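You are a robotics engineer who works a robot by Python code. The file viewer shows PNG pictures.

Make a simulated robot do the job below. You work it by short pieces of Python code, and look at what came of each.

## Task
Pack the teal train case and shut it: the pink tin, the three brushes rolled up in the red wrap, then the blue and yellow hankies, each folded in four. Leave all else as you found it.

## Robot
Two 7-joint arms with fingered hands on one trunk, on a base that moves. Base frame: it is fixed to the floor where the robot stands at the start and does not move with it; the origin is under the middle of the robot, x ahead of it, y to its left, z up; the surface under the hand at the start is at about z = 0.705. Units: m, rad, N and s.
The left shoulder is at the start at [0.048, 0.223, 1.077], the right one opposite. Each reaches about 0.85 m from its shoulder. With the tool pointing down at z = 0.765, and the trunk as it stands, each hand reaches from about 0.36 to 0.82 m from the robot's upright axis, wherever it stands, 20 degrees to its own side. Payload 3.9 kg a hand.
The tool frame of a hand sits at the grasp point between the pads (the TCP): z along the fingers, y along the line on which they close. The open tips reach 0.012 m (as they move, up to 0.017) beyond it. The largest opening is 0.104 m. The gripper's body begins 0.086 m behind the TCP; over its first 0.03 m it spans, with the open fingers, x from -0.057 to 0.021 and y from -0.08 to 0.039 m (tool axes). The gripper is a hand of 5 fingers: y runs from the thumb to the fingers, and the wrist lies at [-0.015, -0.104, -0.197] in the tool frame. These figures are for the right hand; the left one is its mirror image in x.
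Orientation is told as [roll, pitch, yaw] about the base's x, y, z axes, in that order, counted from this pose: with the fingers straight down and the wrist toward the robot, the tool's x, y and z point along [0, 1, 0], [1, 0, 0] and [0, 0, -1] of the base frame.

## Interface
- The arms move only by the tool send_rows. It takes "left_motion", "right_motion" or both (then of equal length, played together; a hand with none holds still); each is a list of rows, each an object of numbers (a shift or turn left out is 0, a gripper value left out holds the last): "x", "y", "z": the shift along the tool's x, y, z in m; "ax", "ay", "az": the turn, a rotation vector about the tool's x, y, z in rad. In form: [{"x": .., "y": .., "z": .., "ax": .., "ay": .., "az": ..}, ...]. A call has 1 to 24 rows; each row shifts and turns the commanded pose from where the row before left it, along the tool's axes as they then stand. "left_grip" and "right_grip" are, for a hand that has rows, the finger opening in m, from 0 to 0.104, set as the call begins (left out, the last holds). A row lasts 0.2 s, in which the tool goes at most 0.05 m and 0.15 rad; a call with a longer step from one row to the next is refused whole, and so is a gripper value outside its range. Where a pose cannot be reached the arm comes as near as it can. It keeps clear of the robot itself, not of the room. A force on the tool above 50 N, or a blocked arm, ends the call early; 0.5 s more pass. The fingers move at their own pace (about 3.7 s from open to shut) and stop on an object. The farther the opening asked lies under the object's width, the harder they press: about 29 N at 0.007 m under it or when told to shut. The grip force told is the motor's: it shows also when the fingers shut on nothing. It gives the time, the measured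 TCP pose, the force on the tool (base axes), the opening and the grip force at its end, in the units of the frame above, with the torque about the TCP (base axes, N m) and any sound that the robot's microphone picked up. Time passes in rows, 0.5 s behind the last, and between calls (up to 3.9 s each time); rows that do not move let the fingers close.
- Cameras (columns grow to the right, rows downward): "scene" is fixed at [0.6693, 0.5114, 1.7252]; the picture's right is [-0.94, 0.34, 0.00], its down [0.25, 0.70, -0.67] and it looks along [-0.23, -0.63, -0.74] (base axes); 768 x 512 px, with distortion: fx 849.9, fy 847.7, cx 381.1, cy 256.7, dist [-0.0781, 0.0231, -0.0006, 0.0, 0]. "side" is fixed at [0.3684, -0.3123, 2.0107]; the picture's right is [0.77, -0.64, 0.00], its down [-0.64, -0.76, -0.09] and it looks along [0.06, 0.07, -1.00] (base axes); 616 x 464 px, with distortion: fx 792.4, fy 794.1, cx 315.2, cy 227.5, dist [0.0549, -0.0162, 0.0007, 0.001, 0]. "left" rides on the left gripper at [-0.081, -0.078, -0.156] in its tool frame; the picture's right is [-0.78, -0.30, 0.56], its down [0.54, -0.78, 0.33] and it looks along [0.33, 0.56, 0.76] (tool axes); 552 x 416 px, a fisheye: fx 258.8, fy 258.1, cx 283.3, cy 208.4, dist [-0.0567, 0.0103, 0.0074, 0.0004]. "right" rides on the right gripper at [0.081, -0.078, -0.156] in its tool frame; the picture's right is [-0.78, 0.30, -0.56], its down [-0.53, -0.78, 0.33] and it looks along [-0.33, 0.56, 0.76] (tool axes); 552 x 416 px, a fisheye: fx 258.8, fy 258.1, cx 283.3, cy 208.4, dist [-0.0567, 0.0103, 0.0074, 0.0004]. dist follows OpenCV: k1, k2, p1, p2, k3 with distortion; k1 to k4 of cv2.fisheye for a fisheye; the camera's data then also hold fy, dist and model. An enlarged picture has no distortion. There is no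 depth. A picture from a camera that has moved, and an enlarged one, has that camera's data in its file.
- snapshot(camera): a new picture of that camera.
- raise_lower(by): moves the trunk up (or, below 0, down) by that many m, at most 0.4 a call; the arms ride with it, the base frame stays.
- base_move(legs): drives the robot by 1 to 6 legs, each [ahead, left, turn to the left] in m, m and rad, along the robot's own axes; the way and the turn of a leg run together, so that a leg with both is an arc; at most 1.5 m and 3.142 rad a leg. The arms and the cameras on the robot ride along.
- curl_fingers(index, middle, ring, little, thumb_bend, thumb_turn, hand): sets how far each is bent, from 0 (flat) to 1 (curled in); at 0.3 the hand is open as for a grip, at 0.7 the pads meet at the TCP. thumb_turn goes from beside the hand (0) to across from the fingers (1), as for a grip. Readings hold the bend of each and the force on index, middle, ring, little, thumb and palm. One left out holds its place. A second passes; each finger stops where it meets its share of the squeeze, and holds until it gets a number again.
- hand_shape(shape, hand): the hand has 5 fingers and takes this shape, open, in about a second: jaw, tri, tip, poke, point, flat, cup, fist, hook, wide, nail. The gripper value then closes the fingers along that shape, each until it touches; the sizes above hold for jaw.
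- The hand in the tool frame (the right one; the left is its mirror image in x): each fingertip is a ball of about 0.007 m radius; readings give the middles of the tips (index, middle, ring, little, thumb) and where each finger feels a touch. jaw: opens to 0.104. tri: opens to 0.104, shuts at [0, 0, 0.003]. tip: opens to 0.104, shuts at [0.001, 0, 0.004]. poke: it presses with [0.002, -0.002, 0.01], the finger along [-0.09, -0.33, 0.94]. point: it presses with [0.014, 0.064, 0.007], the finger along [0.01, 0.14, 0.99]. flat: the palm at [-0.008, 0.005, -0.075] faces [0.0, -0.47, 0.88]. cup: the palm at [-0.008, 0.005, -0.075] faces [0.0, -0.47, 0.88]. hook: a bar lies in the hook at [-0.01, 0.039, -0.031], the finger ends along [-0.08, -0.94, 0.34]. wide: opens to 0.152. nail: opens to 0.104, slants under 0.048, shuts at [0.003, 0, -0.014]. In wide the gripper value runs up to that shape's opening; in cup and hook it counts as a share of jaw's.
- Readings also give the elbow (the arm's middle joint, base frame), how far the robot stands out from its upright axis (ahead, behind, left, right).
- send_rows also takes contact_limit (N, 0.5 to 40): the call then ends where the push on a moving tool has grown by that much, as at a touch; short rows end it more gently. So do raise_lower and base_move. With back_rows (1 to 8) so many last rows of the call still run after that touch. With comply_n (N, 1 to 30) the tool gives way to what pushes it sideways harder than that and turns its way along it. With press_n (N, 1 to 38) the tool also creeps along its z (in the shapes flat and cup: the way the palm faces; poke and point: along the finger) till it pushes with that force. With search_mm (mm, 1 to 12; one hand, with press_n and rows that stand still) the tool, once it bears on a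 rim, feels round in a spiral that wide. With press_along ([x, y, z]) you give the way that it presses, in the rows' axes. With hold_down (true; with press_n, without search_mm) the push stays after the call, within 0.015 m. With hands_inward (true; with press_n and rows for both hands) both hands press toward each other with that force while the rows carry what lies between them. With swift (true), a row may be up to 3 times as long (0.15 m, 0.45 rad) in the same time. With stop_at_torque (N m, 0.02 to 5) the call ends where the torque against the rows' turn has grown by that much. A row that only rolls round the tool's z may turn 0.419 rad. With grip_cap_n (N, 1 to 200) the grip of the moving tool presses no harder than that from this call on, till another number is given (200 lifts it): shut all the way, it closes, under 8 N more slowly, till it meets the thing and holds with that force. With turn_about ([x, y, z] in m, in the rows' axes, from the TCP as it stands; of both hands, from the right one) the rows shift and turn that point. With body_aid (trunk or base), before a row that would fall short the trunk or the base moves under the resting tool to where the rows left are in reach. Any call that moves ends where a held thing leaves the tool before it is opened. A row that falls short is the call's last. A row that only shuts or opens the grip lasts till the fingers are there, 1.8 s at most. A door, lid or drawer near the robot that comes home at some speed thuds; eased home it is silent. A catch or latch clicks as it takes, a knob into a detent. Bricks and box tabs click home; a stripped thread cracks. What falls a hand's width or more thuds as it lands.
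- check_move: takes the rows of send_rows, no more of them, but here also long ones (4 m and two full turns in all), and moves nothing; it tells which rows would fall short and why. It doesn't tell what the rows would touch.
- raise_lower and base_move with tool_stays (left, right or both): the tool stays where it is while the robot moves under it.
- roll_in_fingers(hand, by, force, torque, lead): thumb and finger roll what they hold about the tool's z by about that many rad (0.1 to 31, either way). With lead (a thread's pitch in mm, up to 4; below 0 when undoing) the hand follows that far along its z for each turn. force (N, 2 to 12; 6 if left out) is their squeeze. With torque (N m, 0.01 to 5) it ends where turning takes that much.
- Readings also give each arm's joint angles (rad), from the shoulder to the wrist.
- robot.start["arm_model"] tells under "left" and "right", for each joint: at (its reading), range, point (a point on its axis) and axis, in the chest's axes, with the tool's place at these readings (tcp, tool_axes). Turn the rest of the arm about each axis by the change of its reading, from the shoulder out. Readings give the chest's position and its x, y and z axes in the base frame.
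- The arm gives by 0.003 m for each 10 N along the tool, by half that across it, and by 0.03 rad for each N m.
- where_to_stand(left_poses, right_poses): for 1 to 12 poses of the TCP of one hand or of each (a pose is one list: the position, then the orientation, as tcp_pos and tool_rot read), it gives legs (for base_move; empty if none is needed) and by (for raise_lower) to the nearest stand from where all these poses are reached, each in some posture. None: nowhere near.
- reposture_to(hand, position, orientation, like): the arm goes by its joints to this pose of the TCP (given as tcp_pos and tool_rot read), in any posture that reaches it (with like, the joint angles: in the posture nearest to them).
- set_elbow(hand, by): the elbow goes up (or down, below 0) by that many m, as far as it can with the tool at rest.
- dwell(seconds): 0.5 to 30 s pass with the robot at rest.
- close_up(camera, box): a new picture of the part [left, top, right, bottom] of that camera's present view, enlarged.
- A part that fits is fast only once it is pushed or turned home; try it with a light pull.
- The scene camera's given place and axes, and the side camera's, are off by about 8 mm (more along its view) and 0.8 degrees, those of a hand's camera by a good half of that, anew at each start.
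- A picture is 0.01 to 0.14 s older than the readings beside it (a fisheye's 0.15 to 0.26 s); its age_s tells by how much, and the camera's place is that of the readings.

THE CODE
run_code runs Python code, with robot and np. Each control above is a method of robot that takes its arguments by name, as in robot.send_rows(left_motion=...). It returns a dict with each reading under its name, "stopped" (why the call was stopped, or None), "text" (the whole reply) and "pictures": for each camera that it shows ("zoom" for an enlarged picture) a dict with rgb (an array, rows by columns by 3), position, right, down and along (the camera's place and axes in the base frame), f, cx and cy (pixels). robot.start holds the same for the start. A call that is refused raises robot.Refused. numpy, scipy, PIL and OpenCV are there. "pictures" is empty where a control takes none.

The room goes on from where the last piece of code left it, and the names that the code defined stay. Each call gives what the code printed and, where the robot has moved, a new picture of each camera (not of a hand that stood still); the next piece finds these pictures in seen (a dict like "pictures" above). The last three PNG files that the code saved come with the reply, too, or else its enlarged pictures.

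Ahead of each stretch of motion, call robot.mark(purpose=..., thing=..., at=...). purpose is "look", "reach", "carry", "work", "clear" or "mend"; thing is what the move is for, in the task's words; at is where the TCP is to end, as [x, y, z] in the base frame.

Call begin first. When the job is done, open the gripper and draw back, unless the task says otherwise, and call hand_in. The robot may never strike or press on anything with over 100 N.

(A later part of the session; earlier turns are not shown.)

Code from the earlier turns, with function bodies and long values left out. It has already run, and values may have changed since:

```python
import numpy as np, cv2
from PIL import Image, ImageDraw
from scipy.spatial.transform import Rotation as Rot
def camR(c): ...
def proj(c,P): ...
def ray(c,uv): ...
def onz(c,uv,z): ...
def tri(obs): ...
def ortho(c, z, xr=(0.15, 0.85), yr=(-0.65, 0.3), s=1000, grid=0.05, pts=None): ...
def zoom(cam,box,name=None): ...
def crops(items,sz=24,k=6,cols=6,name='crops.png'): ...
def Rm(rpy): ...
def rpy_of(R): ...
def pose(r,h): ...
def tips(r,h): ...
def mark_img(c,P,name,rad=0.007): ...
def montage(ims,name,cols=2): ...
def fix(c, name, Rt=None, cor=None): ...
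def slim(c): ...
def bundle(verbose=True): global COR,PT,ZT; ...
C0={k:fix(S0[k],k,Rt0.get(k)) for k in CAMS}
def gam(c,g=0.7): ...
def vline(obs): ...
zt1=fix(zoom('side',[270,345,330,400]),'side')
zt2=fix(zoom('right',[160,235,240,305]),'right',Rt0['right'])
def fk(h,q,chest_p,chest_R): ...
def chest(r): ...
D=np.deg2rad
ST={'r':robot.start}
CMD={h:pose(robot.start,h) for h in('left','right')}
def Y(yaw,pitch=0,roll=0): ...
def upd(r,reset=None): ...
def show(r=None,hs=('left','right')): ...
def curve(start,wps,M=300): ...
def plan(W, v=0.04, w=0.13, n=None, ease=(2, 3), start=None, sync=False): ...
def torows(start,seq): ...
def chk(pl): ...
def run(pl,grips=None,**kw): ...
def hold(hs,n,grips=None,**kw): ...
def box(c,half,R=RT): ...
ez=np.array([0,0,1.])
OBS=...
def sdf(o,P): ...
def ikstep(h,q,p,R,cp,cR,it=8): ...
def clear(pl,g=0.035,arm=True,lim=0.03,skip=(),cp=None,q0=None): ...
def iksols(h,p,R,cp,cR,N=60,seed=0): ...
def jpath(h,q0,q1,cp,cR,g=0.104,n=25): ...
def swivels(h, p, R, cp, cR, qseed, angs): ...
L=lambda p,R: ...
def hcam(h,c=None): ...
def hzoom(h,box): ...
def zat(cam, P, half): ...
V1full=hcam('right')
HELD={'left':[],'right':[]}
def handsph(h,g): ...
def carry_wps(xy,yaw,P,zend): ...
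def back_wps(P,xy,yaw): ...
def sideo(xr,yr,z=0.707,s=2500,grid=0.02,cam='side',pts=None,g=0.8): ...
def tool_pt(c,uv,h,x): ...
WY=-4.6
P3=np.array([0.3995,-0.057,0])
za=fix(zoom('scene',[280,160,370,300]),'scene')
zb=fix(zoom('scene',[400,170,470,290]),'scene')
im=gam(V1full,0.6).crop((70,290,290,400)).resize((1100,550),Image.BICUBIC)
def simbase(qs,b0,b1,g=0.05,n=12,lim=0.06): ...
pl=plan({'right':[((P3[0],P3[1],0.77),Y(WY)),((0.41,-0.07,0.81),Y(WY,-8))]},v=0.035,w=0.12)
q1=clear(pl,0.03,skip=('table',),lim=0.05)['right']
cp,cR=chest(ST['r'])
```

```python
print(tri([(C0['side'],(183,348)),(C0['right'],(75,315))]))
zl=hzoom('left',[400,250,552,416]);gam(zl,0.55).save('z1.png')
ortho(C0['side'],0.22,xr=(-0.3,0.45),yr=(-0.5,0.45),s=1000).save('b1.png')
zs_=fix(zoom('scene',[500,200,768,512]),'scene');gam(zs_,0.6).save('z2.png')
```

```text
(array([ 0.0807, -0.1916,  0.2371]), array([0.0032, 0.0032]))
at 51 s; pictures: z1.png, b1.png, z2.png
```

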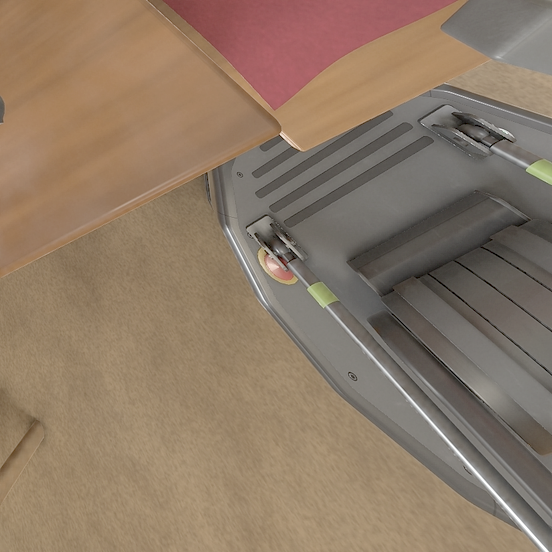

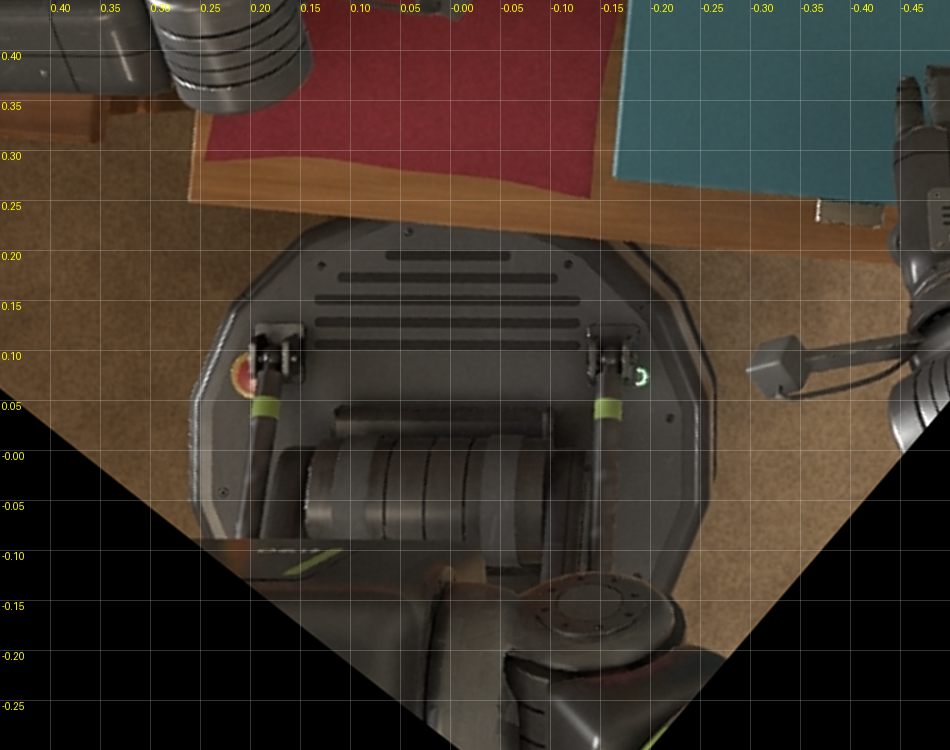

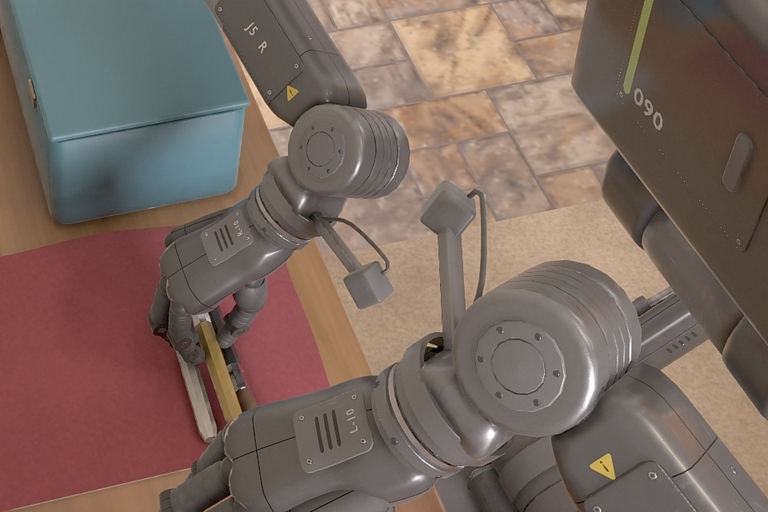

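```python
pl=plan({'right':[((P3[0],P3[1],0.775),Y(WY)),((0.45,-0.06,0.90),Y(10,-15))]},v=0.042,w=0.12)
q=clear(pl,0.03,skip=('table',),lim=0.05)
BT=(-0.02,0.0,D(-30))
c2,R2=simbase({'right':q['right'],'left':ST['r']['left_joint angles']},ST['r']['robot x, y, heading'],BT)
for an,qq,e in swivels('left',np.array([0.594,-0.339,0.72]),Y(-45),c2,R2,np.array(ST['r']['left_joint angles']),[-10,10]): print(an,qq.round(2),e,fk('left',qq,c2,R2)[0][3])
hold(['right'],3,{'right':0.024})
robot.mark(purpose='clear',thing='yellow brush',at=[0.45,-0.06,0.90])
r=run(pl,{'right':0.04});show()
sideo((0.26,0.64),(-0.24,0.12),z=0.713).save('b1.png')
```

```text
right 7 rows {} ('ikerr 0.000', 'elbow', array([ 0.281, -0.403,  1.071]), 'q', array([ 1.69,  0.85, -1.6 ,  2.41,  0.62, -1.41,  1.48]))
{('right', 'rwall'): (0.028, 'elbow', 0.55), ('right', 'frame'): (0.023, 'elbow', 0.45), ('right', 'case'): (0.047, 'tip', 0.91)} {'right': (array([ 0.315, -0.323,  0.9  ]), array([-0.004, -0.534,  1.071])), 'left': (array([ 0.464, -0.104,  0.972]), array([0.45 , 0.267, 1.078]))}
-10 [ 1.52  0.07 -1.82  0.76  1.21 -0.7   0.69] 8.551197703753068e-07 [0.4167 0.0107 1.0093]
10 [ 1.39  0.08 -1.48  0.76  0.95 -0.82  0.6 ] 8.473439240688943e-07 [0.4106 0.0173 0.9763]
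t 55.7 stopped None base [-0.0016, 0.0506, 0.003] chest [0.0107, 0.0506, 1.0804]
left [0.4699 0.202  0.9704] [ -0.1  -0.1 -15.2] err [-0.1  2.   0.4] F [-0.1, 0.0, 0.0] w 0.1036 g 0.1 ff [0.0, 0.2, 0.1, 0.1, 0.1, 0.0] elbow [0.27, 0.516, 1.079] q [1.691, 0.885, -1.22, 2.145, 1.211, -1.492, 0.958]
right [ 0.4508 -0.0594  0.9   ] [ -0.3 -14.9   9.8] err [0.8 0.6 0. ] F [0.9, -0.2, 0.4] w 0.0399 g 0.1 ff [0.0, 0.0, 0.1, 0.0, 0.0, 0.1] elbow [0.284, -0.402, 1.072] q [1.691, 0.836, -1.602, 2.41, 0.63, -1.431, 1.482]
at 56 s; pictures: scene, right, side, b1.png
```

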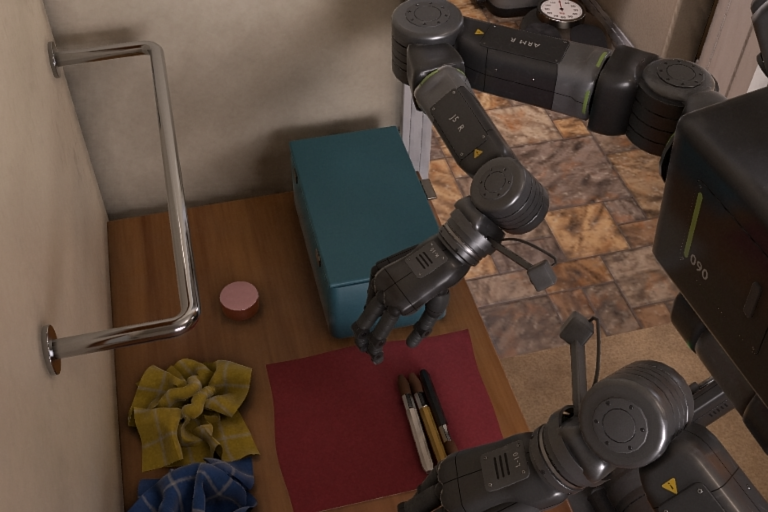

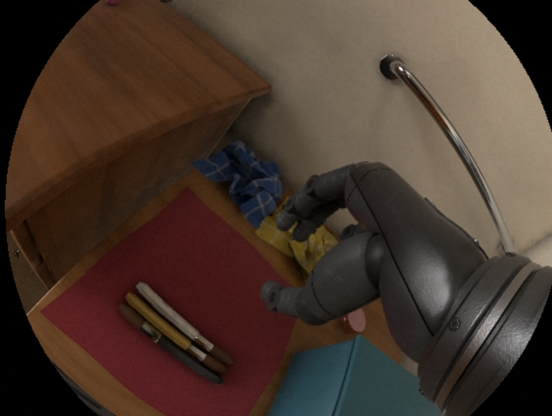

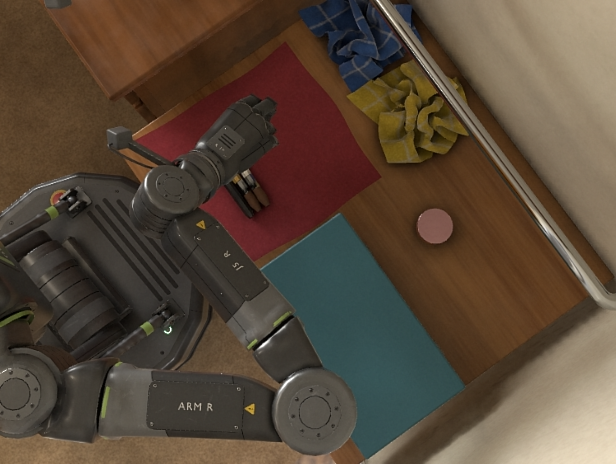

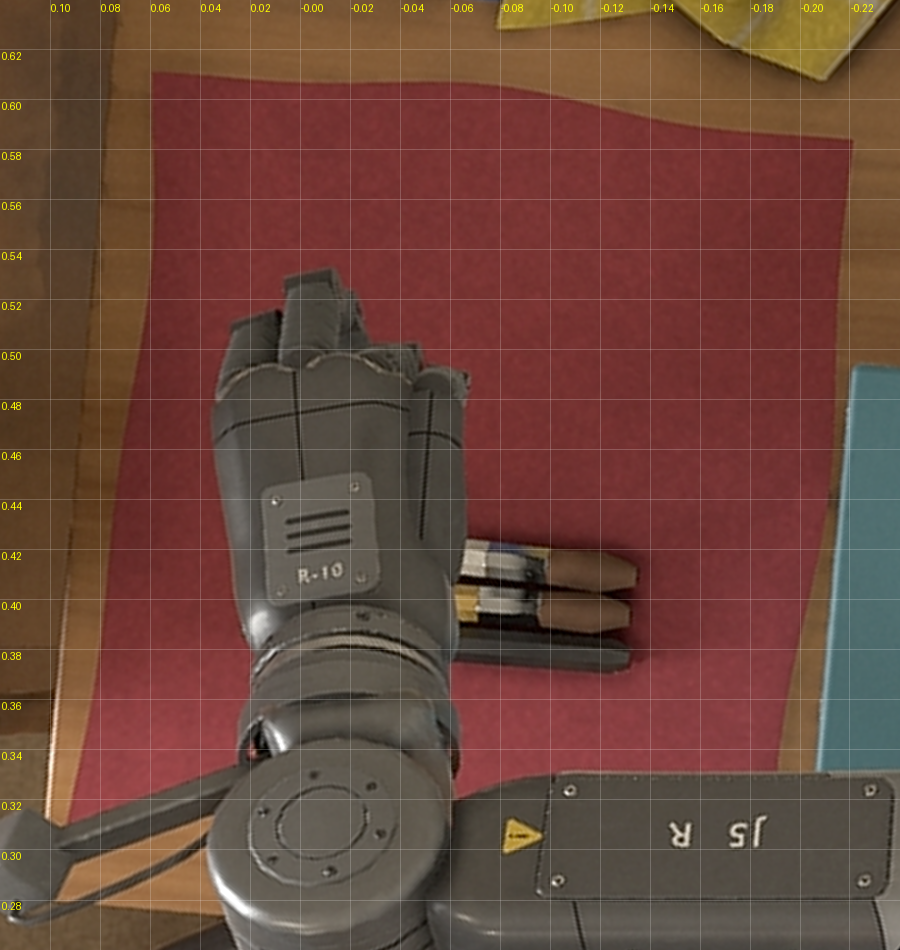

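```python
zr=hzoom('right',[20,0,220,150]);gam(zr,0.6).save('z1.png')
cr=hcam('right');print(onz(cr,[(112,5),(165,2)],0.862))
cl=hcam('left');ortho(cl,0.862,xr=(0.1,0.95),yr=(-0.05,1.0),s=900,grid=0.1).save('b1.png')
```

```text
[[0.6712 0.442  0.862 ]
 [0.8714 0.4787 0.862 ]]
at 56 s; pictures: z1.png, b1.png
```

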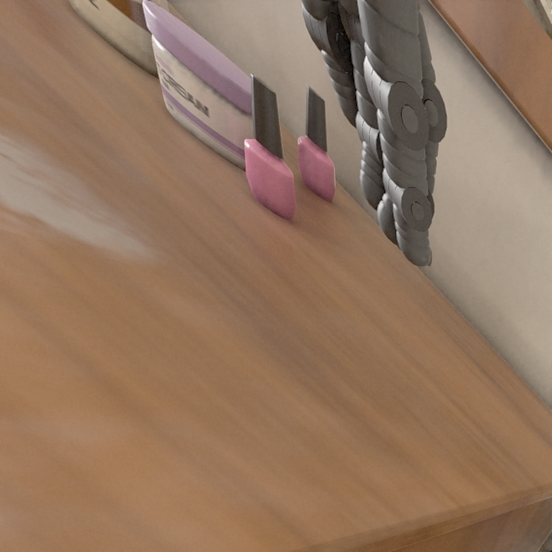

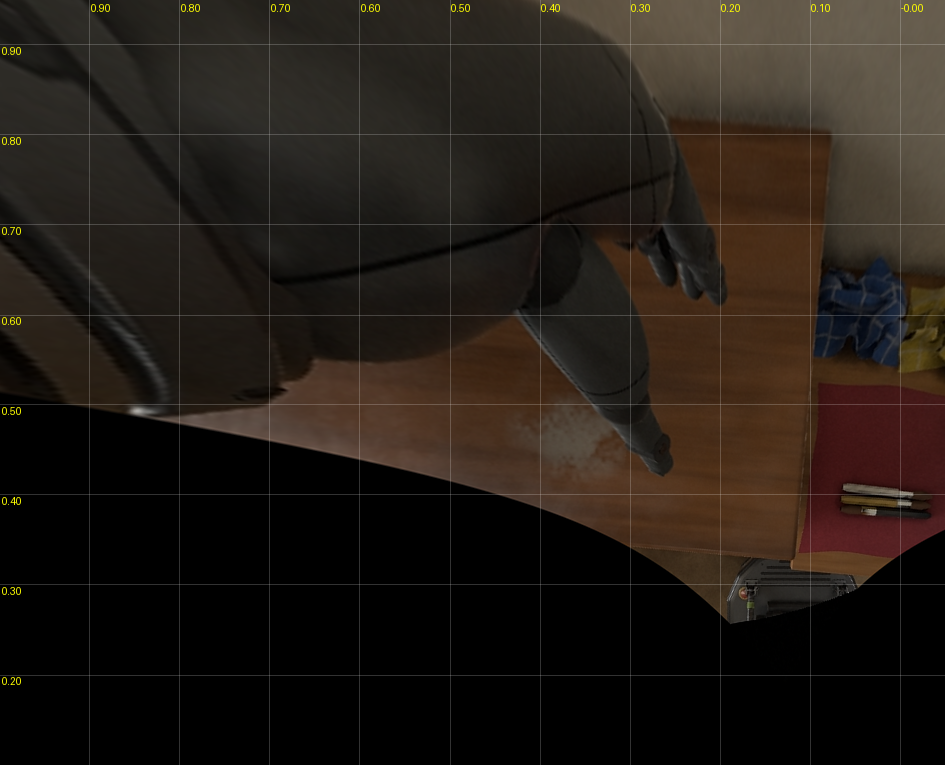

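```python
def leg_to(b1):
    b0=ST['r']['robot x, y, heading'];th=b1[2]-b0[2];a=-(b0[2]+th/2)
    d=np.array([[np.cos(a),-np.sin(a)],[np.sin(a),np.cos(a)]])@(np.array(b1[:2])-b0[:2])/np.sinc(th/2/np.pi)
    return [float(d[0]),float(d[1]),float(th)]
BT=(-0.02,0.012,D(-33))
simbase({h:ST['r'][h+'_joint angles'] for h in('left','right')},ST['r']['robot x, y, heading'],BT)
robot.mark(purpose='reach',thing='pink tin',at=[0.594,-0.338,0.719])
r=upd(robot.base_move(legs=[leg_to(BT)]),['left','right']);show()
TIN=np.array([0.5945,-0.3385])
pl=plan({'left':[((0.535,-0.2,0.86),Y(-47)),((0.585,-0.315,0.78),Y(-48)),((*TIN,0.757),Y(-48))]},v=0.04,w=0.12)
pl2=dict(pl);pl2['left']=pl['left']+[(np.array([*TIN,0.72]),Y(-48))];pl2['right']=[CMD['right']]*len(pl2['left'])
clear(pl2,0.08,skip=('table',),lim=0.04);r=chk({'left':pl2['left']})
```

```text
{('right', 'frame'): (0.029, 'elbow', 0.45), ('right', 'rwall'): (0.036, 'elbow', 0.45), ('right', 'case'): (0.047, 'tip', 0.64)} {'left': (array([ 0.458, -0.117,  0.971]), array([0.464, 0.254, 1.078])), 'right': (array([ 0.299, -0.326,  0.901]), array([-0.027, -0.522,  1.072]))}
t 57.9 stopped None base [-0.0169, 0.0122, -0.574] chest [-0.0081, 0.0067, 1.0804]
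left [ 0.4596 -0.1158  0.9702] [ -0.1  -0.1 -48.1] err [0. 0. 0.] F [-0.1, 0.0, 0.2] w 0.1036 g 0.0 ff [0.1, 0.0, 0.0, 0.0, 0.0, 0.0] elbow [0.462, 0.256, 1.079] q [1.691, 0.885, -1.22, 2.143, 1.211, -1.492, 0.958]
right [ 0.3011 -0.3248  0.8995] [ -0.2 -14.9 -23.2] err [0. 0. 0.] F [0.9, -0.7, 0.5] w 0.0399 g 0.1 ff [0.0, 0.1, 0.0, 0.1, 0.1, 0.0] elbow [-0.025, -0.522, 1.071] q [1.691, 0.836, -1.602, 2.41, 0.63, -1.433, 1.484]
left 12 rows {('tin', 'tip'): (-0.001, 11), ('case', 'cam'): (0.026, 11), ('tin', 'thumb'): (0.019, 11), ('tin', 'pip'): (0.023, 11)} ('ikerr 0.000', 'elbow', array([0.419, 0.023, 0.971]), 'q', array([ 1.38,  0.12, -1.43,  0.78,  0.94, -0.83,  0.54]))
right 12 rows {} ('ikerr 0.000', 'elbow', array([-0.025, -0.521,  1.071]), 'q', array([ 1.69,  0.84, -1.6 ,  2.41,  0.63, -1.42,  1.48]))
arm-arm 0.082 7
every row is in reach
left fingertips at the last pose, as now bent (base frame): [[0.628, -0.386, 0.717], [0.641, -0.376, 0.716], [0.655, -0.365, 0.72], [0.664, -0.353, 0.739], [0.554, -0.295, 0.718]]
at 58 s; pictures: scene, right, left, side
```

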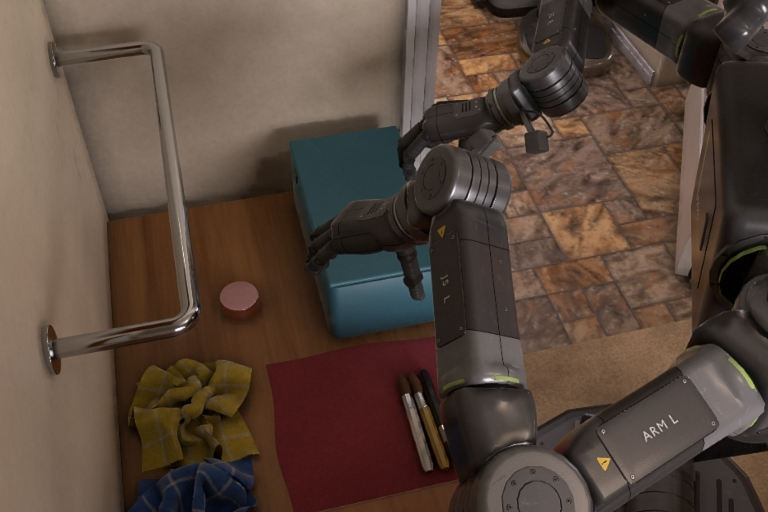

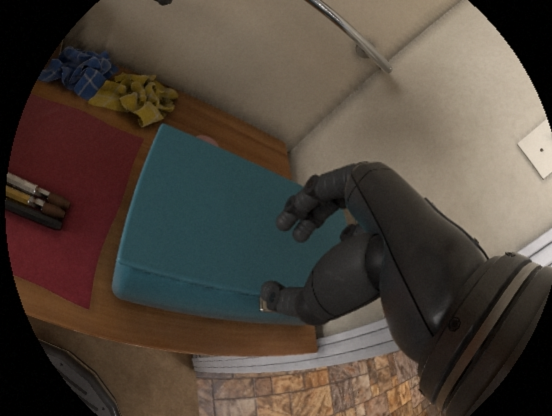

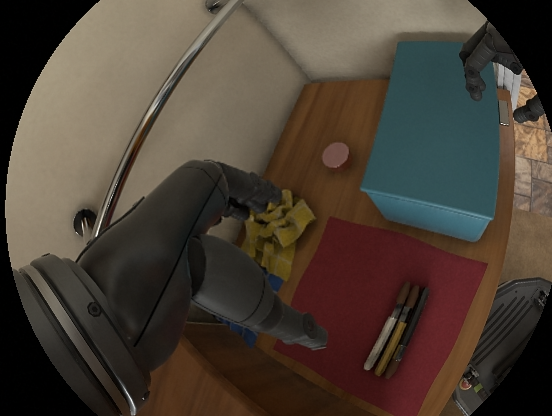

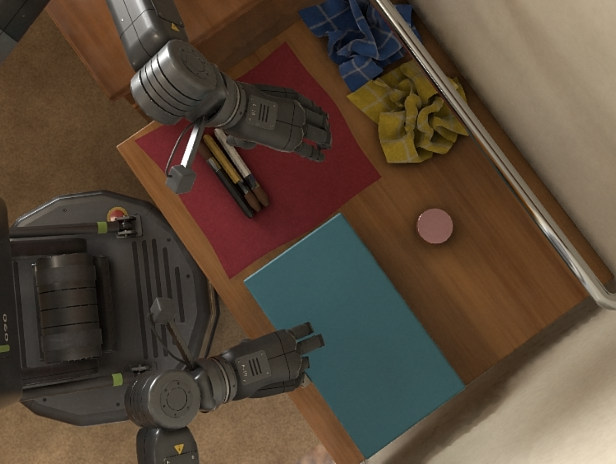

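```python
upd(robot.hand_shape(shape='tri',hand='left'))
pl=plan({'left':[((0.535,-0.2,0.86),Y(-47)),((0.583,-0.315,0.785),Y(-48)),((*TIN,0.752),Y(-48)),((*TIN,0.7205),Y(-48))]},v=0.04,w=0.12,ease=(2,5))
r=run(pl,{'left':0.082});show(hs=['left']);print(r['left_fingertips'],r.get('left_touch'))
sideo((0.5,0.7),(-0.44,-0.24),z=0.729,s=3000,cam='left',pts=tips(r,'left')).save('b1.png')
```

```text
t 61.8 stopped None base [-0.0169, 0.0122, -0.574] chest [-0.0083, 0.0049, 1.0803]
left [ 0.5937 -0.3394  0.7201] [ -0.1   0.1 -47.8] err [-0.8 -0.9 -0.4] F [-0.3, 0.1, 0.3] w 0.0815 g 0.1 ff [0.0, 0.0, 0.0, 0.1, 0.0, 0.0] elbow [0.418, 0.025, 0.972] q [1.375, 0.133, -1.419, 0.799, 0.939, -0.836, 0.548]
[[-0.0088, 0.0474, 0.0045], [0.0094, 0.0484, 0.0037], [0.0252, -0.0071, -0.0545], [0.0373, -0.0075, -0.0609], [-0.0001, -0.0489, 0.0033]] None
at 62 s; pictures: scene, left, side, b1.png
```

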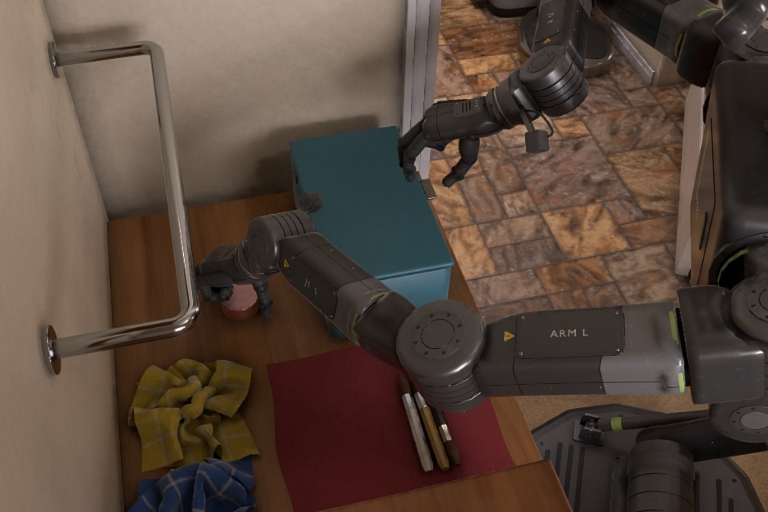

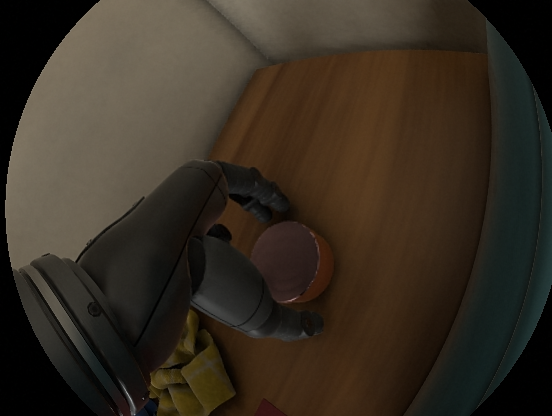

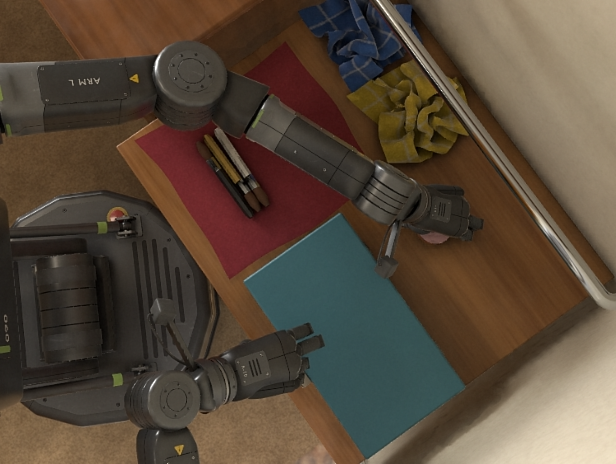

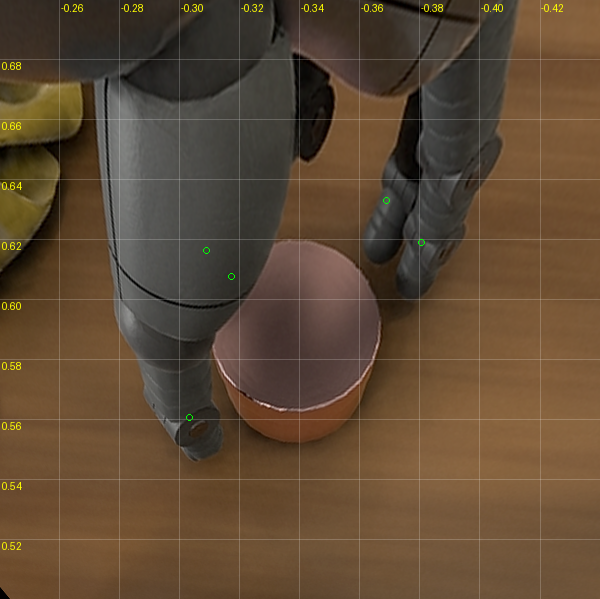

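```python
r=hold(['left'],6,{'left':0.0},grip_cap_n=10);show(hs=['left']);print(r.get('left_touch'))
assert 0.045<r['left_grip_width']<0.06
del OBS['tin']
HELD['left']=[(0,0,0.003,0.03)]
robot.mark(purpose='carry',thing='pink tin',at=[0.50,-0.25,0.90])
pl=plan({'left':[((*TIN,0.75),Y(-48)),((0.56,-0.28,0.815),Y(-55)),((0.50,-0.23,0.895),Y(-65))]},v=0.04,w=0.12)
q=clear(pl,0.055,skip=('table',),lim=0.04)
print('other jamb',onz(C0['scene'],[(677,274),(690,278)],0))
BT=(-0.17,-0.10,D(-5))
simbase({'left':q['left'],'right':ST['r']['right_joint angles']},ST['r']['robot x, y, heading'],BT)
```

```text
t 64.8 stopped None base [-0.0169, 0.0122, -0.574] chest [-0.0083, 0.0049, 1.0803]
left [ 0.5936 -0.3396  0.7203] [  0.    0.1 -47.8] err [-0.9 -1.1 -0.2] F [-0.2, 0.1, 0.2] w 0.0488 g 9.6 ff [4.5, 5.1, 0.0, 0.1, 9.3, 0.1] elbow [0.418, 0.025, 0.972] q [1.375, 0.133, -1.419, 0.799, 0.939, -0.838, 0.55]
[[-0.0069, 0.0258, 0.0028], [0.0075, 0.0256, 0.0045], None, None, [-0.0014, -0.0278, 0.0012]]
left 9 rows {('hank', 'held'): (0.036, 2), ('case', 'tip'): (0.031, 5), ('case', 'held'): (0.023, 6)} ('ikerr 0.000', 'elbow', array([0.473, 0.17 , 1.04 ]), 'q', array([ 1.56,  0.62, -1.32,  1.72,  1.15, -1.19,  0.55]))
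other jamb [[-0.6035 -0.6572  0.    ]
 [-0.6297 -0.6331 -0.    ]]
{('left', 'case'): (0.032, 'held', 0.09), ('right', 'case'): (0.052, 'tip', 0.09), ('right', 'rwall'): (0.037, 'elbow', 1.0), ('right', 'frame'): (0.04, 'elbow', 1.0)} {'left': (array([ 0.4  , -0.072,  0.895]), array([0.189, 0.268, 1.04 ])), 'right': (array([ 0.268, -0.248,  0.901]), array([ 0.075, -0.575,  1.071]))}
at 65 s; pictures: scene, left, side
```

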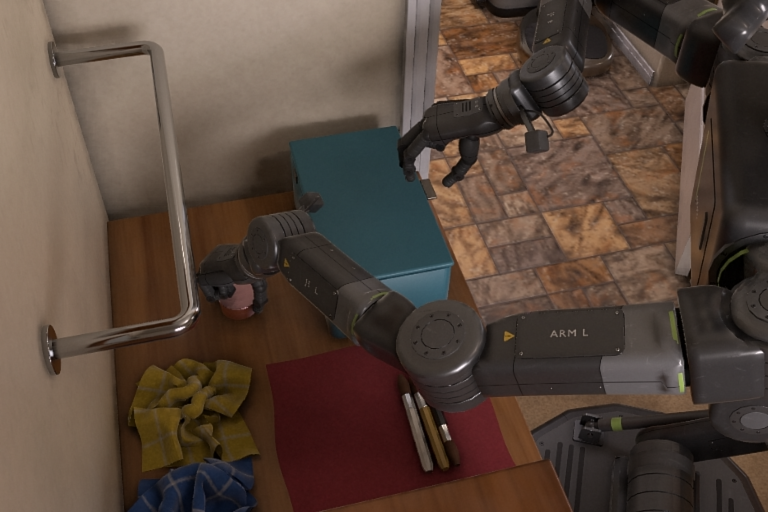

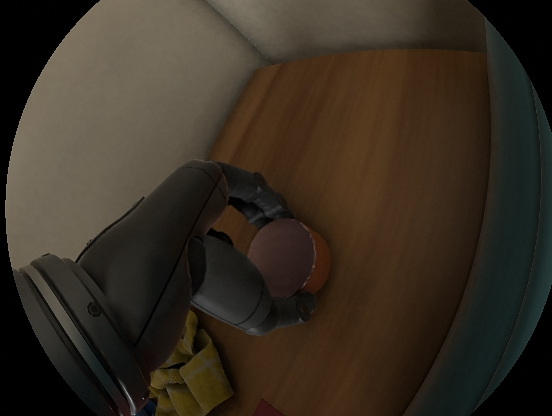

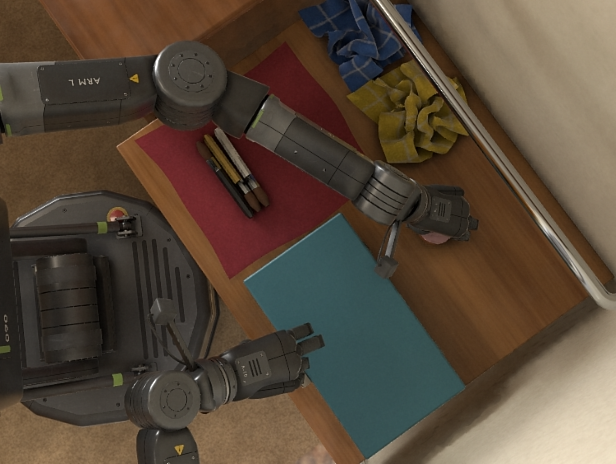

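```python
CY=-5.2;cx=np.array([np.cos(D(CY)),np.sin(D(CY)),0]);cy=np.array([-cx[1],cx[0],0])
FRONT=np.array([0.2884,-0.3706,0.0]);HINGE=FRONT+cx*0.1795+ez*0.828
def lidpt(a,r,h):  # a: opening angle (deg), r: distance from the hinge along the lid, h: height over the lid's underside
    a=D(a);return HINGE+r*(-cx*np.cos(a)+ez*np.sin(a))+h*(cx*np.sin(a)+ez*np.cos(a))
def lidobs(a):
    a_=D(a);u=-cx*np.cos(a_)+ez*np.sin(a_);n=cx*np.sin(a_)+ez*np.cos(a_)
    return box(lidpt(a,0.09,0.003),(0.09,0.158,0.003),np.c_[u,cy,n])
THUMB=np.array([0,-0.017,0.003])
def lidpose(a,r,h,pitch):
    R=Y(CY,pitch);return lidpt(a,r,h)-R@THUMB,R
qL=q['left']
for BT in [(-0.17,-0.10,D(-5)),(-0.15,-0.07,D(-5))]:
    c2,R2=simbase({'left':qL,'right':ST['r']['right_joint angles']},ST['r']['robot x, y, heading'],BT)
    sv=ST['r'];ST['r']=dict(sv,**{'chest position':c2,'chest axes':R2.T})
    st={h:fk(h,qq,c2,R2)[1:] for h,qq in(('left',qL),('right',sv['right_joint angles']))}
    p0,Rp=lidpose(0,0.19,-0.010,-78)
    pl=plan({'right':[((0.235,-0.32,0.875),Y(-2,-50)),(p0-cx*0.045,Rp),(p0,Rp)]},start=st);qq=clear(pl,0.02,lim=0.05)
    pl={'right':[lidpose(a,0.19-min(a,15)/15*0.008,-0.007,-78+a*0.76) for a in np.arange(0,111,7)]};clear(pl,0.02,q0=qq,lim=0.05,skip=('case',))
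    pl=plan({'left':[((0.37,-0.22,0.885),Y(-65)),((0.35,-0.28,0.86),Y(-70)),((0.35,-0.28,0.73),Y(-70))]},start=st);clear(pl,0.055,q0={'left':qL},lim=0.05,skip=('case','table'))
    ST['r']=sv
```

```text
{('left', 'case'): (0.032, 'held', 0.09), ('right', 'case'): (0.052, 'tip', 0.09), ('right', 'rwall'): (0.037, 'elbow', 1.0), ('right', 'frame'): (0.04, 'elbow', 1.0)} {'left': (array([ 0.4  , -0.072,  0.895]), array([0.189, 0.268, 1.04 ])), 'right': (array([ 0.268, -0.248,  0.901]), array([ 0.075, -0.575,  1.071]))}
right 12 rows {('rwall', 'elbow'): (0.046, 0), ('frame', 'elbow'): (0.05, 0), ('case', 'tip'): (0.003, 11), ('case', 'thumb'): (0.045, 11)} ('ikerr 0.059', 'elbow', array([-0.003, -0.599,  0.955]), 'q', array([ 1.1 ,  0.97, -2.02,  2.04, -1.31, -1.71,  2.16]))
right 16 rows {('rwall', 'fore'): (0.019, 13), ('frame', 'fore'): (0.014, 13), ('rwall', 'elbow'): (0.021, 14), ('frame', 'elbow'): (0.019, 14)} ('ikerr 0.000', 'elbow', array([ 0.139, -0.482,  1.153]), 'q', array([ 1.97,  0.47, -1.66,  0.91,  1.47, -1.19,  0.47]))
left 12 rows {} ('ikerr 0.000', 'elbow', array([0.204, 0.098, 0.957]), 'q', array([ 1.33,  0.08, -1.47,  1.21,  1.21, -0.85, -0.02]))
{('left', 'case'): (0.032, 'held', 0.0), ('right', 'case'): (0.051, 'tip', 0.27), ('right', 'rwall'): (0.022, 'elbow', 1.0), ('right', 'frame'): (0.024, 'elbow', 1.0)} {'left': (array([ 0.42 , -0.042,  0.895]), array([0.209, 0.298, 1.04 ])), 'right': (array([ 0.288, -0.218,  0.901]), array([ 0.095, -0.545,  1.071]))}
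right 12 rows {('rwall', 'elbow'): (0.034, 0), ('frame', 'elbow'): (0.037, 0), ('case', 'tip'): (0.003, 11), ('case', 'thumb'): (0.045, 11)} ('ikerr 0.090', 'elbow', array([-0.014, -0.587,  0.966]), 'q', array([ 1.05,  1.08, -2.01,  2.06, -1.38, -1.68,  2.22]))
right 16 rows {('rwall', 'fore'): (0.024, 13), ('frame', 'fore'): (0.02, 13), ('rwall', 'elbow'): (0.024, 14), ('frame', 'elbow'): (0.022, 14)} ('ikerr 0.000', 'elbow', array([ 0.14 , -0.483,  1.15 ]), 'q', array([ 1.98,  0.58, -1.64,  1.02,  1.45, -1.2 ,  0.47]))
left 12 rows {} ('ikerr 0.000', 'elbow', array([0.222, 0.106, 0.957]), 'q', array([ 1.33,  0.01, -1.5 ,  1.2 ,  1.16, -0.85,  0.07]))
at 65 s; pictures: none, as the robot has not moved
```

```python
BT=(-0.175,-0.08,D(-5))
c2,R2=simbase({'left':qL,'right':ST['r']['right_joint angles']},ST['r']['robot x, y, heading'],BT)
sv=ST['r'];ST['r']=dict(sv,**{'chest position':c2,'chest axes':R2.T})
p0,Rp=lidpose(0,0.19,-0.010,-78)
for an,qq,e in swivels('right',p0-cx*0.045,Rp,c2,R2,np.array([0.6,0.6,-1.2,2.0,-1.0,-1.2,1.5]),[30,45,60,75]):
    print(an,qq.round(2),round(e,4),fk('right',qq,c2,R2)[0][3].round(3),jpath('right',sv['right_joint angles'],qq,c2,R2,g=0.03))
    pl={'right':[lidpose(a,0.19-min(a,15)/15*0.008,-0.007,-78+a*0.76) for a in np.arange(0,111,7)]};clear(pl,0.02,q0={'right':qq},lim=0.05,skip=('case',))
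ST['r']=sv
```

```text
{('left', 'case'): (0.032, 'held', 0.0), ('right', 'case'): (0.052, 'tip', 0.09), ('right', 'rwall'): (0.044, 'elbow', 1.0), ('right', 'frame'): (0.047, 'elbow', 1.0)} {'left': (array([ 0.395, -0.052,  0.895]), array([0.184, 0.288, 1.04 ])), 'right': (array([ 0.263, -0.228,  0.901]), array([ 0.07 , -0.555,  1.071]))}
30 [-0.23  0.75 -0.43  2.11 -1.88 -0.89  2.22] 0.0 [-0.233 -0.516  0.84 ] ({'rwall': (0.047, 'elbow', 0.0), 'frame': (0.05, 'elbow', 0.0), 'case': (0.015, 'tip', 0.88)}, np.float64(0.094), np.float64(0.0))
right 16 rows {('rwall', 'fore'): (0.047, 12), ('rwall', 'elbow'): (0.038, 12), ('frame', 'fore'): (0.041, 12), ('frame', 'elbow'): (0.034, 13)} ('ikerr 0.000', 'elbow', array([ 0.158, -0.433,  1.069]), 'q', array([ 1.64,  0.35, -0.73,  0.84,  0.75, -1.5 ,  0.24]))
45 [-0.32  0.54 -0.23  2.11 -2.09 -0.67  2.36] 0.0 [-0.265 -0.462  0.813] ({'rwall': (0.046, 'elbow', 0.08), 'frame': (0.048, 'elbow', 0.04), 'case': (0.026, 'tip', 0.92)}, np.float64(0.115), np.float64(0.0))
right 16 rows {('rwall', 'fore'): (0.048, 12), ('rwall', 'elbow'): (0.038, 12), ('frame', 'fore'): (0.042, 12), ('frame', 'elbow'): (0.035, 13)} ('ikerr 0.000', 'elbow', array([ 0.159, -0.432,  1.067]), 'q', array([ 1.63,  0.35, -0.71,  0.84,  0.73, -1.5 ,  0.24]))
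60 [-0.35  0.33 -0.07  2.11 -2.43 -0.49  2.63] 0.0 [-0.282 -0.398  0.792] ({'rwall': (0.043, 'elbow', 0.08), 'frame': (0.045, 'elbow', 0.08), 'case': (0.034, 'tip', 0.96)}, np.float64(0.164), np.float64(0.0))
right 16 rows {} ('ikerr 0.074', 'elbow', array([ 0.174, -0.378,  1.039]), 'q', array([ 1.53,  0.14, -0.15,  0.85, -2.86,  1.61,  3.  ]))
75 [-0.36  0.16  0.04  2.11 -2.86 -0.4   3.  ] 0.0001 [-0.284 -0.347  0.782] ({'rwall': (0.04, 'elbow', 0.08), 'frame': (0.042, 'elbow', 0.12), 'case': (0.038, 'tip', 0.96)}, np.float64(0.214), np.float64(0.0))
right 16 rows {} ('ikerr 0.074', 'elbow', array([ 0.174, -0.378,  1.039]), 'q', array([ 1.53,  0.14, -0.15,  0.85, -2.86,  1.61,  3.  ]))
at 65 s; pictures: none, as the robot has not moved
```

```python
pl=plan({'left':[((*TIN,0.75),Y(-48)),((0.56,-0.28,0.815),Y(-55)),((0.50,-0.23,0.90),Y(-65))]},v=0.04,w=0.12)
r=run(pl);show(hs=['left'])
robot.mark(purpose='reach',thing='lid of the teal train case',at=[0.28,-0.37,0.835])
r=upd(robot.base_move(legs=[leg_to(BT)]),['left','right']);show()
cp,cR=chest(r)
for d in (0.06,0.08):
  for an,qq,e in swivels('right',p0-cx*d,Rp,cp,cR,np.array([0.6,0.6,-1.2,2.0,-1.0,-1.2,1.5]),[20,30]):
    print(an,qq.round(2),round(e,4),fk('right',qq,cp,cR)[0][3].round(3),jpath('right',r['right_joint angles'],qq,cp,cR,g=0.04))
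```

```text
t 67.2 stopped None base [-0.0169, 0.0122, -0.574] chest [-0.0086, 0.0059, 1.0812]
left [ 0.4995 -0.2309  0.9003] [ -0.1   0.  -64.9] err [-0.5 -0.9  0.3] F [-0.1, 0.1, -0.4] w 0.0484 g 9.5 ff [4.4, 5.2, 0.0, 0.1, 9.3, 0.1] elbow [0.471, 0.17, 1.044] q [1.571, 0.618, -1.318, 1.714, 1.161, -1.196, 0.546]
t 69.3 stopped None base [-0.175, -0.0796, -0.09] chest [-0.1666, -0.0831, 1.0813]
left [ 0.3932 -0.0584  0.9007] [  0.    0.  -37.4] err [0. 0. 0.] F [0.0, -0.1, -0.2] w 0.048 g 10.0 ff [4.2, 5.7, 0.0, 0.1, 10.0, 0.0] elbow [0.183, 0.284, 1.044] q [1.571, 0.618, -1.318, 1.716, 1.161, -1.196, 0.548]
right [ 0.2606 -0.2339  0.9   ] [ -0.2 -15.    4.4] err [0. 0. 0.] F [1.2, -0.4, 0.3] w 0.0399 g 0.0 ff [0.0, 0.1, 0.0, 0.0, 0.0, 0.0] elbow [0.063, -0.558, 1.072] q [1.689, 0.836, -1.604, 2.412, 0.627, -1.433, 1.485]
20 [-0.16  0.87 -0.6   2.12 -1.8  -1.04  2.18] 0.0 [-0.219 -0.545  0.863] ({'rwall': (0.052, 'elbow', 0.0), 'frame': (0.055, 'elbow', 0.0), 'case': (0.007, 'tip', 0.79)}, np.float64(0.088), np.float64(0.0))
30 [-0.27  0.74 -0.43  2.12 -1.91 -0.89  2.23] 0.0 [-0.248 -0.515  0.843] ({'rwall': (0.052, 'elbow', 0.0), 'frame': (0.055, 'elbow', 0.0), 'case': (0.019, 'tip', 0.83)}, np.float64(0.088), np.float64(0.0))
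20 [-0.26  0.86 -0.54  2.16 -1.86 -1.04  2.2 ] 0.0 [-0.241 -0.54   0.865] ({'rwall': (0.052, 'elbow', 0.0), 'frame': (0.055, 'elbow', 0.0), 'case': (0.012, 'tip', 0.71)}, np.float64(0.084), np.float64(0.0))
30 [-0.36  0.72 -0.38  2.16 -1.97 -0.89  2.26] 0.0 [-0.269 -0.508  0.847] ({'rwall': (0.052, 'elbow', 0.0), 'frame': (0.055, 'elbow', 0.0), 'case': (0.027, 'tip', 0.79)}, np.float64(0.081), np.float64(0.0))
at 69 s; pictures: scene, right, left, side
```

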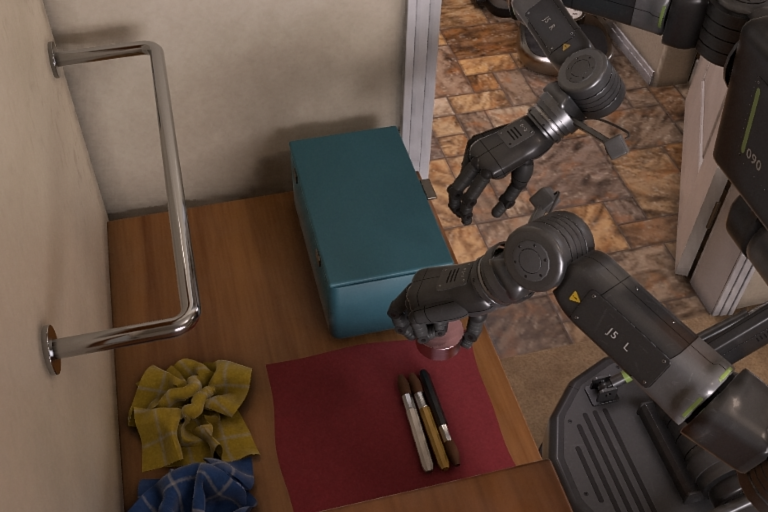

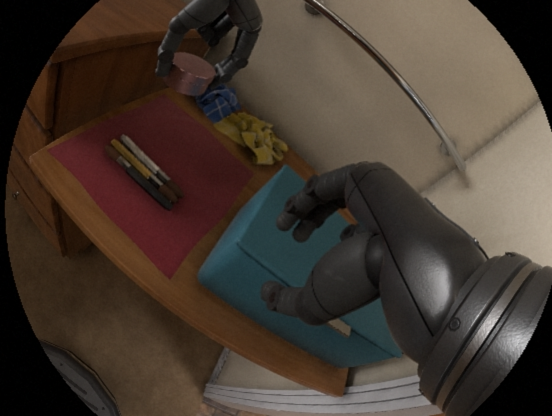

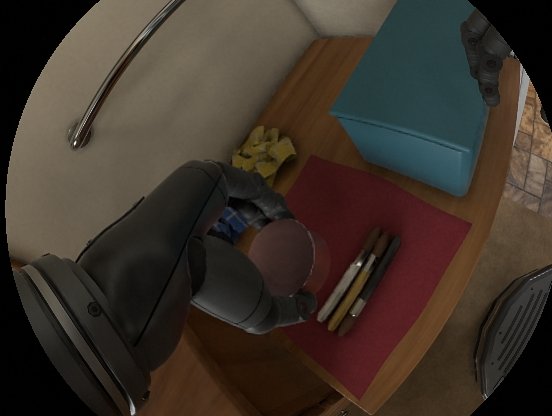

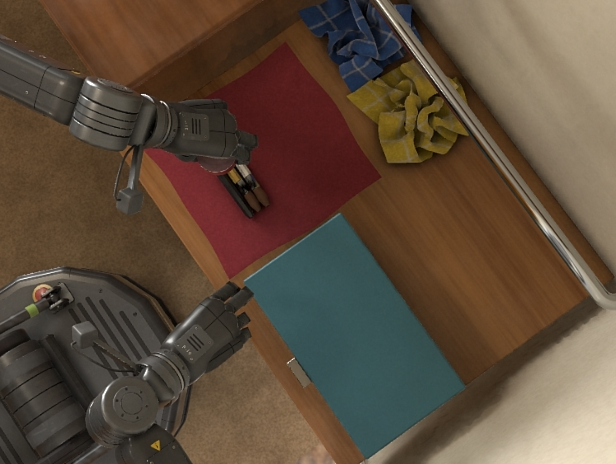

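```python
tgt=p0-cx*0.075
an,qq,e=swivels('right',tgt,Rp,cp,cR,np.array([0.6,0.6,-1.2,2.0,-1.0,-1.2,1.5]),[30])[0]
r=upd(robot.reposture_to(hand='right',position=[float(v) for v in tgt],orientation=[float(v) for v in rpy_of(Rp)],like=[float(v) for v in qq]))
CMD['right']=(tgt,Rp);show(hs=['right']);print(qq,r['right_fingertips'])
VT=zat('right',(0.28,-0.37,0.83),55)
TAB=np.array([[0.2762,-0.3483,0.834],[0.2901,-0.3493,0.834],[0.2866,-0.3918,0.834],[0.2723,-0.3905,0.834]])
mark_img(VT,np.r_[TAB,tips(r,'right')],'z1.png',rad=0.001)
```

```text
Traceback (most recent call last):
  File "code43", line 4, in <module>
    r=upd(robot.reposture_to(hand='right',position=[float(v) for v in tgt],orientation=[float(v) for v in rpy_of(Rp)],like=[float(v) for v in qq]))
          ~~~~~~~~~~~~~~~~~~^^^^^^^^^^^^^^^^^^^^^^^^^^^^^^^^^^^^^^^^^^^^^^^^^^^^^^^^^^^^^^^^^^^^^^^^^^^^^^^^^^^^^^^^^^^^^^^^^^^^^^^^^^^^^^^^^^^^^^
Refused: it found no way there; nothing moved
at 69 s; pictures: scene, side
```

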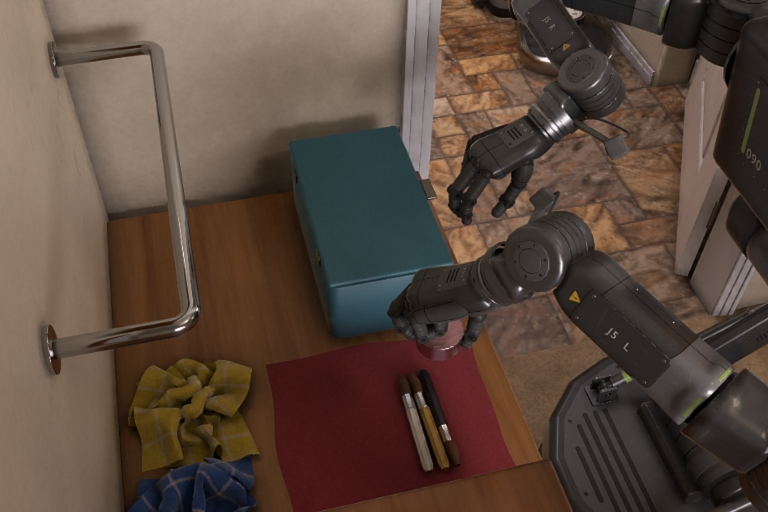

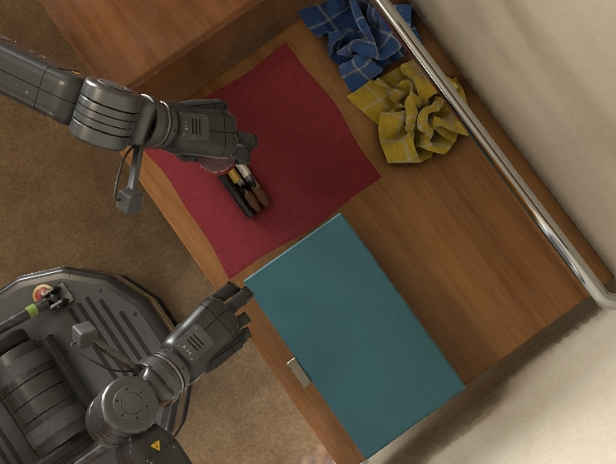

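```python
for pitch in (-78,-65):
    p0,Rp=lidpose(0,0.19,-0.010,pitch)
    pl=plan({'right':[((0.235,-0.30,0.83),Y(0,-35)),(p0-cx*0.05,Rp),(p0,Rp)]})
    qq=clear(pl,0.02,lim=0.05);r=chk(pl)
    print(robot.where_to_stand(right_poses=[L(p0,Rp),L(p0-cx*0.05,Rp)])['text'])
    pl={'right':[lidpose(a,0.19-min(a,15)/15*0.008,-0.007,pitch+a*(5-pitch)/110) for a in np.arange(0,111,7)]};clear(pl,0.02,q0=qq,lim=0.05,skip=('case',))
```

```text
right 13 rows {('case', 'tip'): (0.003, 12), ('case', 'thumb'): (0.045, 12)} ('ikerr 0.004', 'elbow', array([-0.029, -0.588,  0.957]), 'q', array([ 1.05,  1.02, -1.94,  2.  , -1.33, -1.63,  2.21]))
right hand would fall short: row 3 (row 3: joint 4 at its end (1 is at the shoulder); short by 0.012 m and 0.035 rad; another posture of the arm reaches the last pose; with body_aid the robot looks for a place from which the rows are in reach)
right fingertips at the last pose, as now bent (base frame): [[0.289, -0.361, 0.861], [0.287, -0.379, 0.861], [0.22, -0.389, 0.84], [0.213, -0.399, 0.839], [0.276, -0.369, 0.808]]
legs: []
by: 0.0
right 16 rows {('rwall', 'fore'): (0.034, 13), ('frame', 'fore'): (0.029, 13), ('rwall', 'elbow'): (0.039, 14), ('frame', 'elbow'): (0.036, 14)} ('ikerr 0.000', 'elbow', array([ 0.133, -0.461,  1.148]), 'q', array([ 1.95,  0.46, -1.62,  0.83,  1.46, -1.18,  0.4 ]))
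right 11 rows {('case', 'tip'): (0.003, 10), ('case', 'thumb'): (0.046, 10)} ('ikerr 0.004', 'elbow', array([-0.042, -0.603,  0.982]), 'q', array([ 1.13,  1.11, -1.92,  2.16, -1.09, -1.46,  2.12]))
right hand would fall short: row 3, 4, 5, 6 (row 3: joint 4 at its end (1 is at the shoulder); short by 0.021 m and 0.07 rad; another posture of the arm reaches the last pose; with body_aid the robot looks for a place from which the rows are in reach)
right fingertips at the last pose, as now bent (base frame): [[0.298, -0.362, 0.857], [0.297, -0.38, 0.857], [0.227, -0.389, 0.852], [0.219, -0.4, 0.853], [0.274, -0.368, 0.809]]
legs: []
by: 0.0
right 16 rows {('rwall', 'fore'): (0.035, 13), ('frame', 'fore'): (0.029, 13), ('rwall', 'elbow'): (0.039, 14), ('frame', 'elbow'): (0.036, 14)} ('ikerr 0.000', 'elbow', array([ 0.134, -0.458,  1.147]), 'q', array([ 1.94,  0.45, -1.6 ,  0.81,  1.46, -1.19,  0.38]))
at 69 s; pictures: scene, side
```

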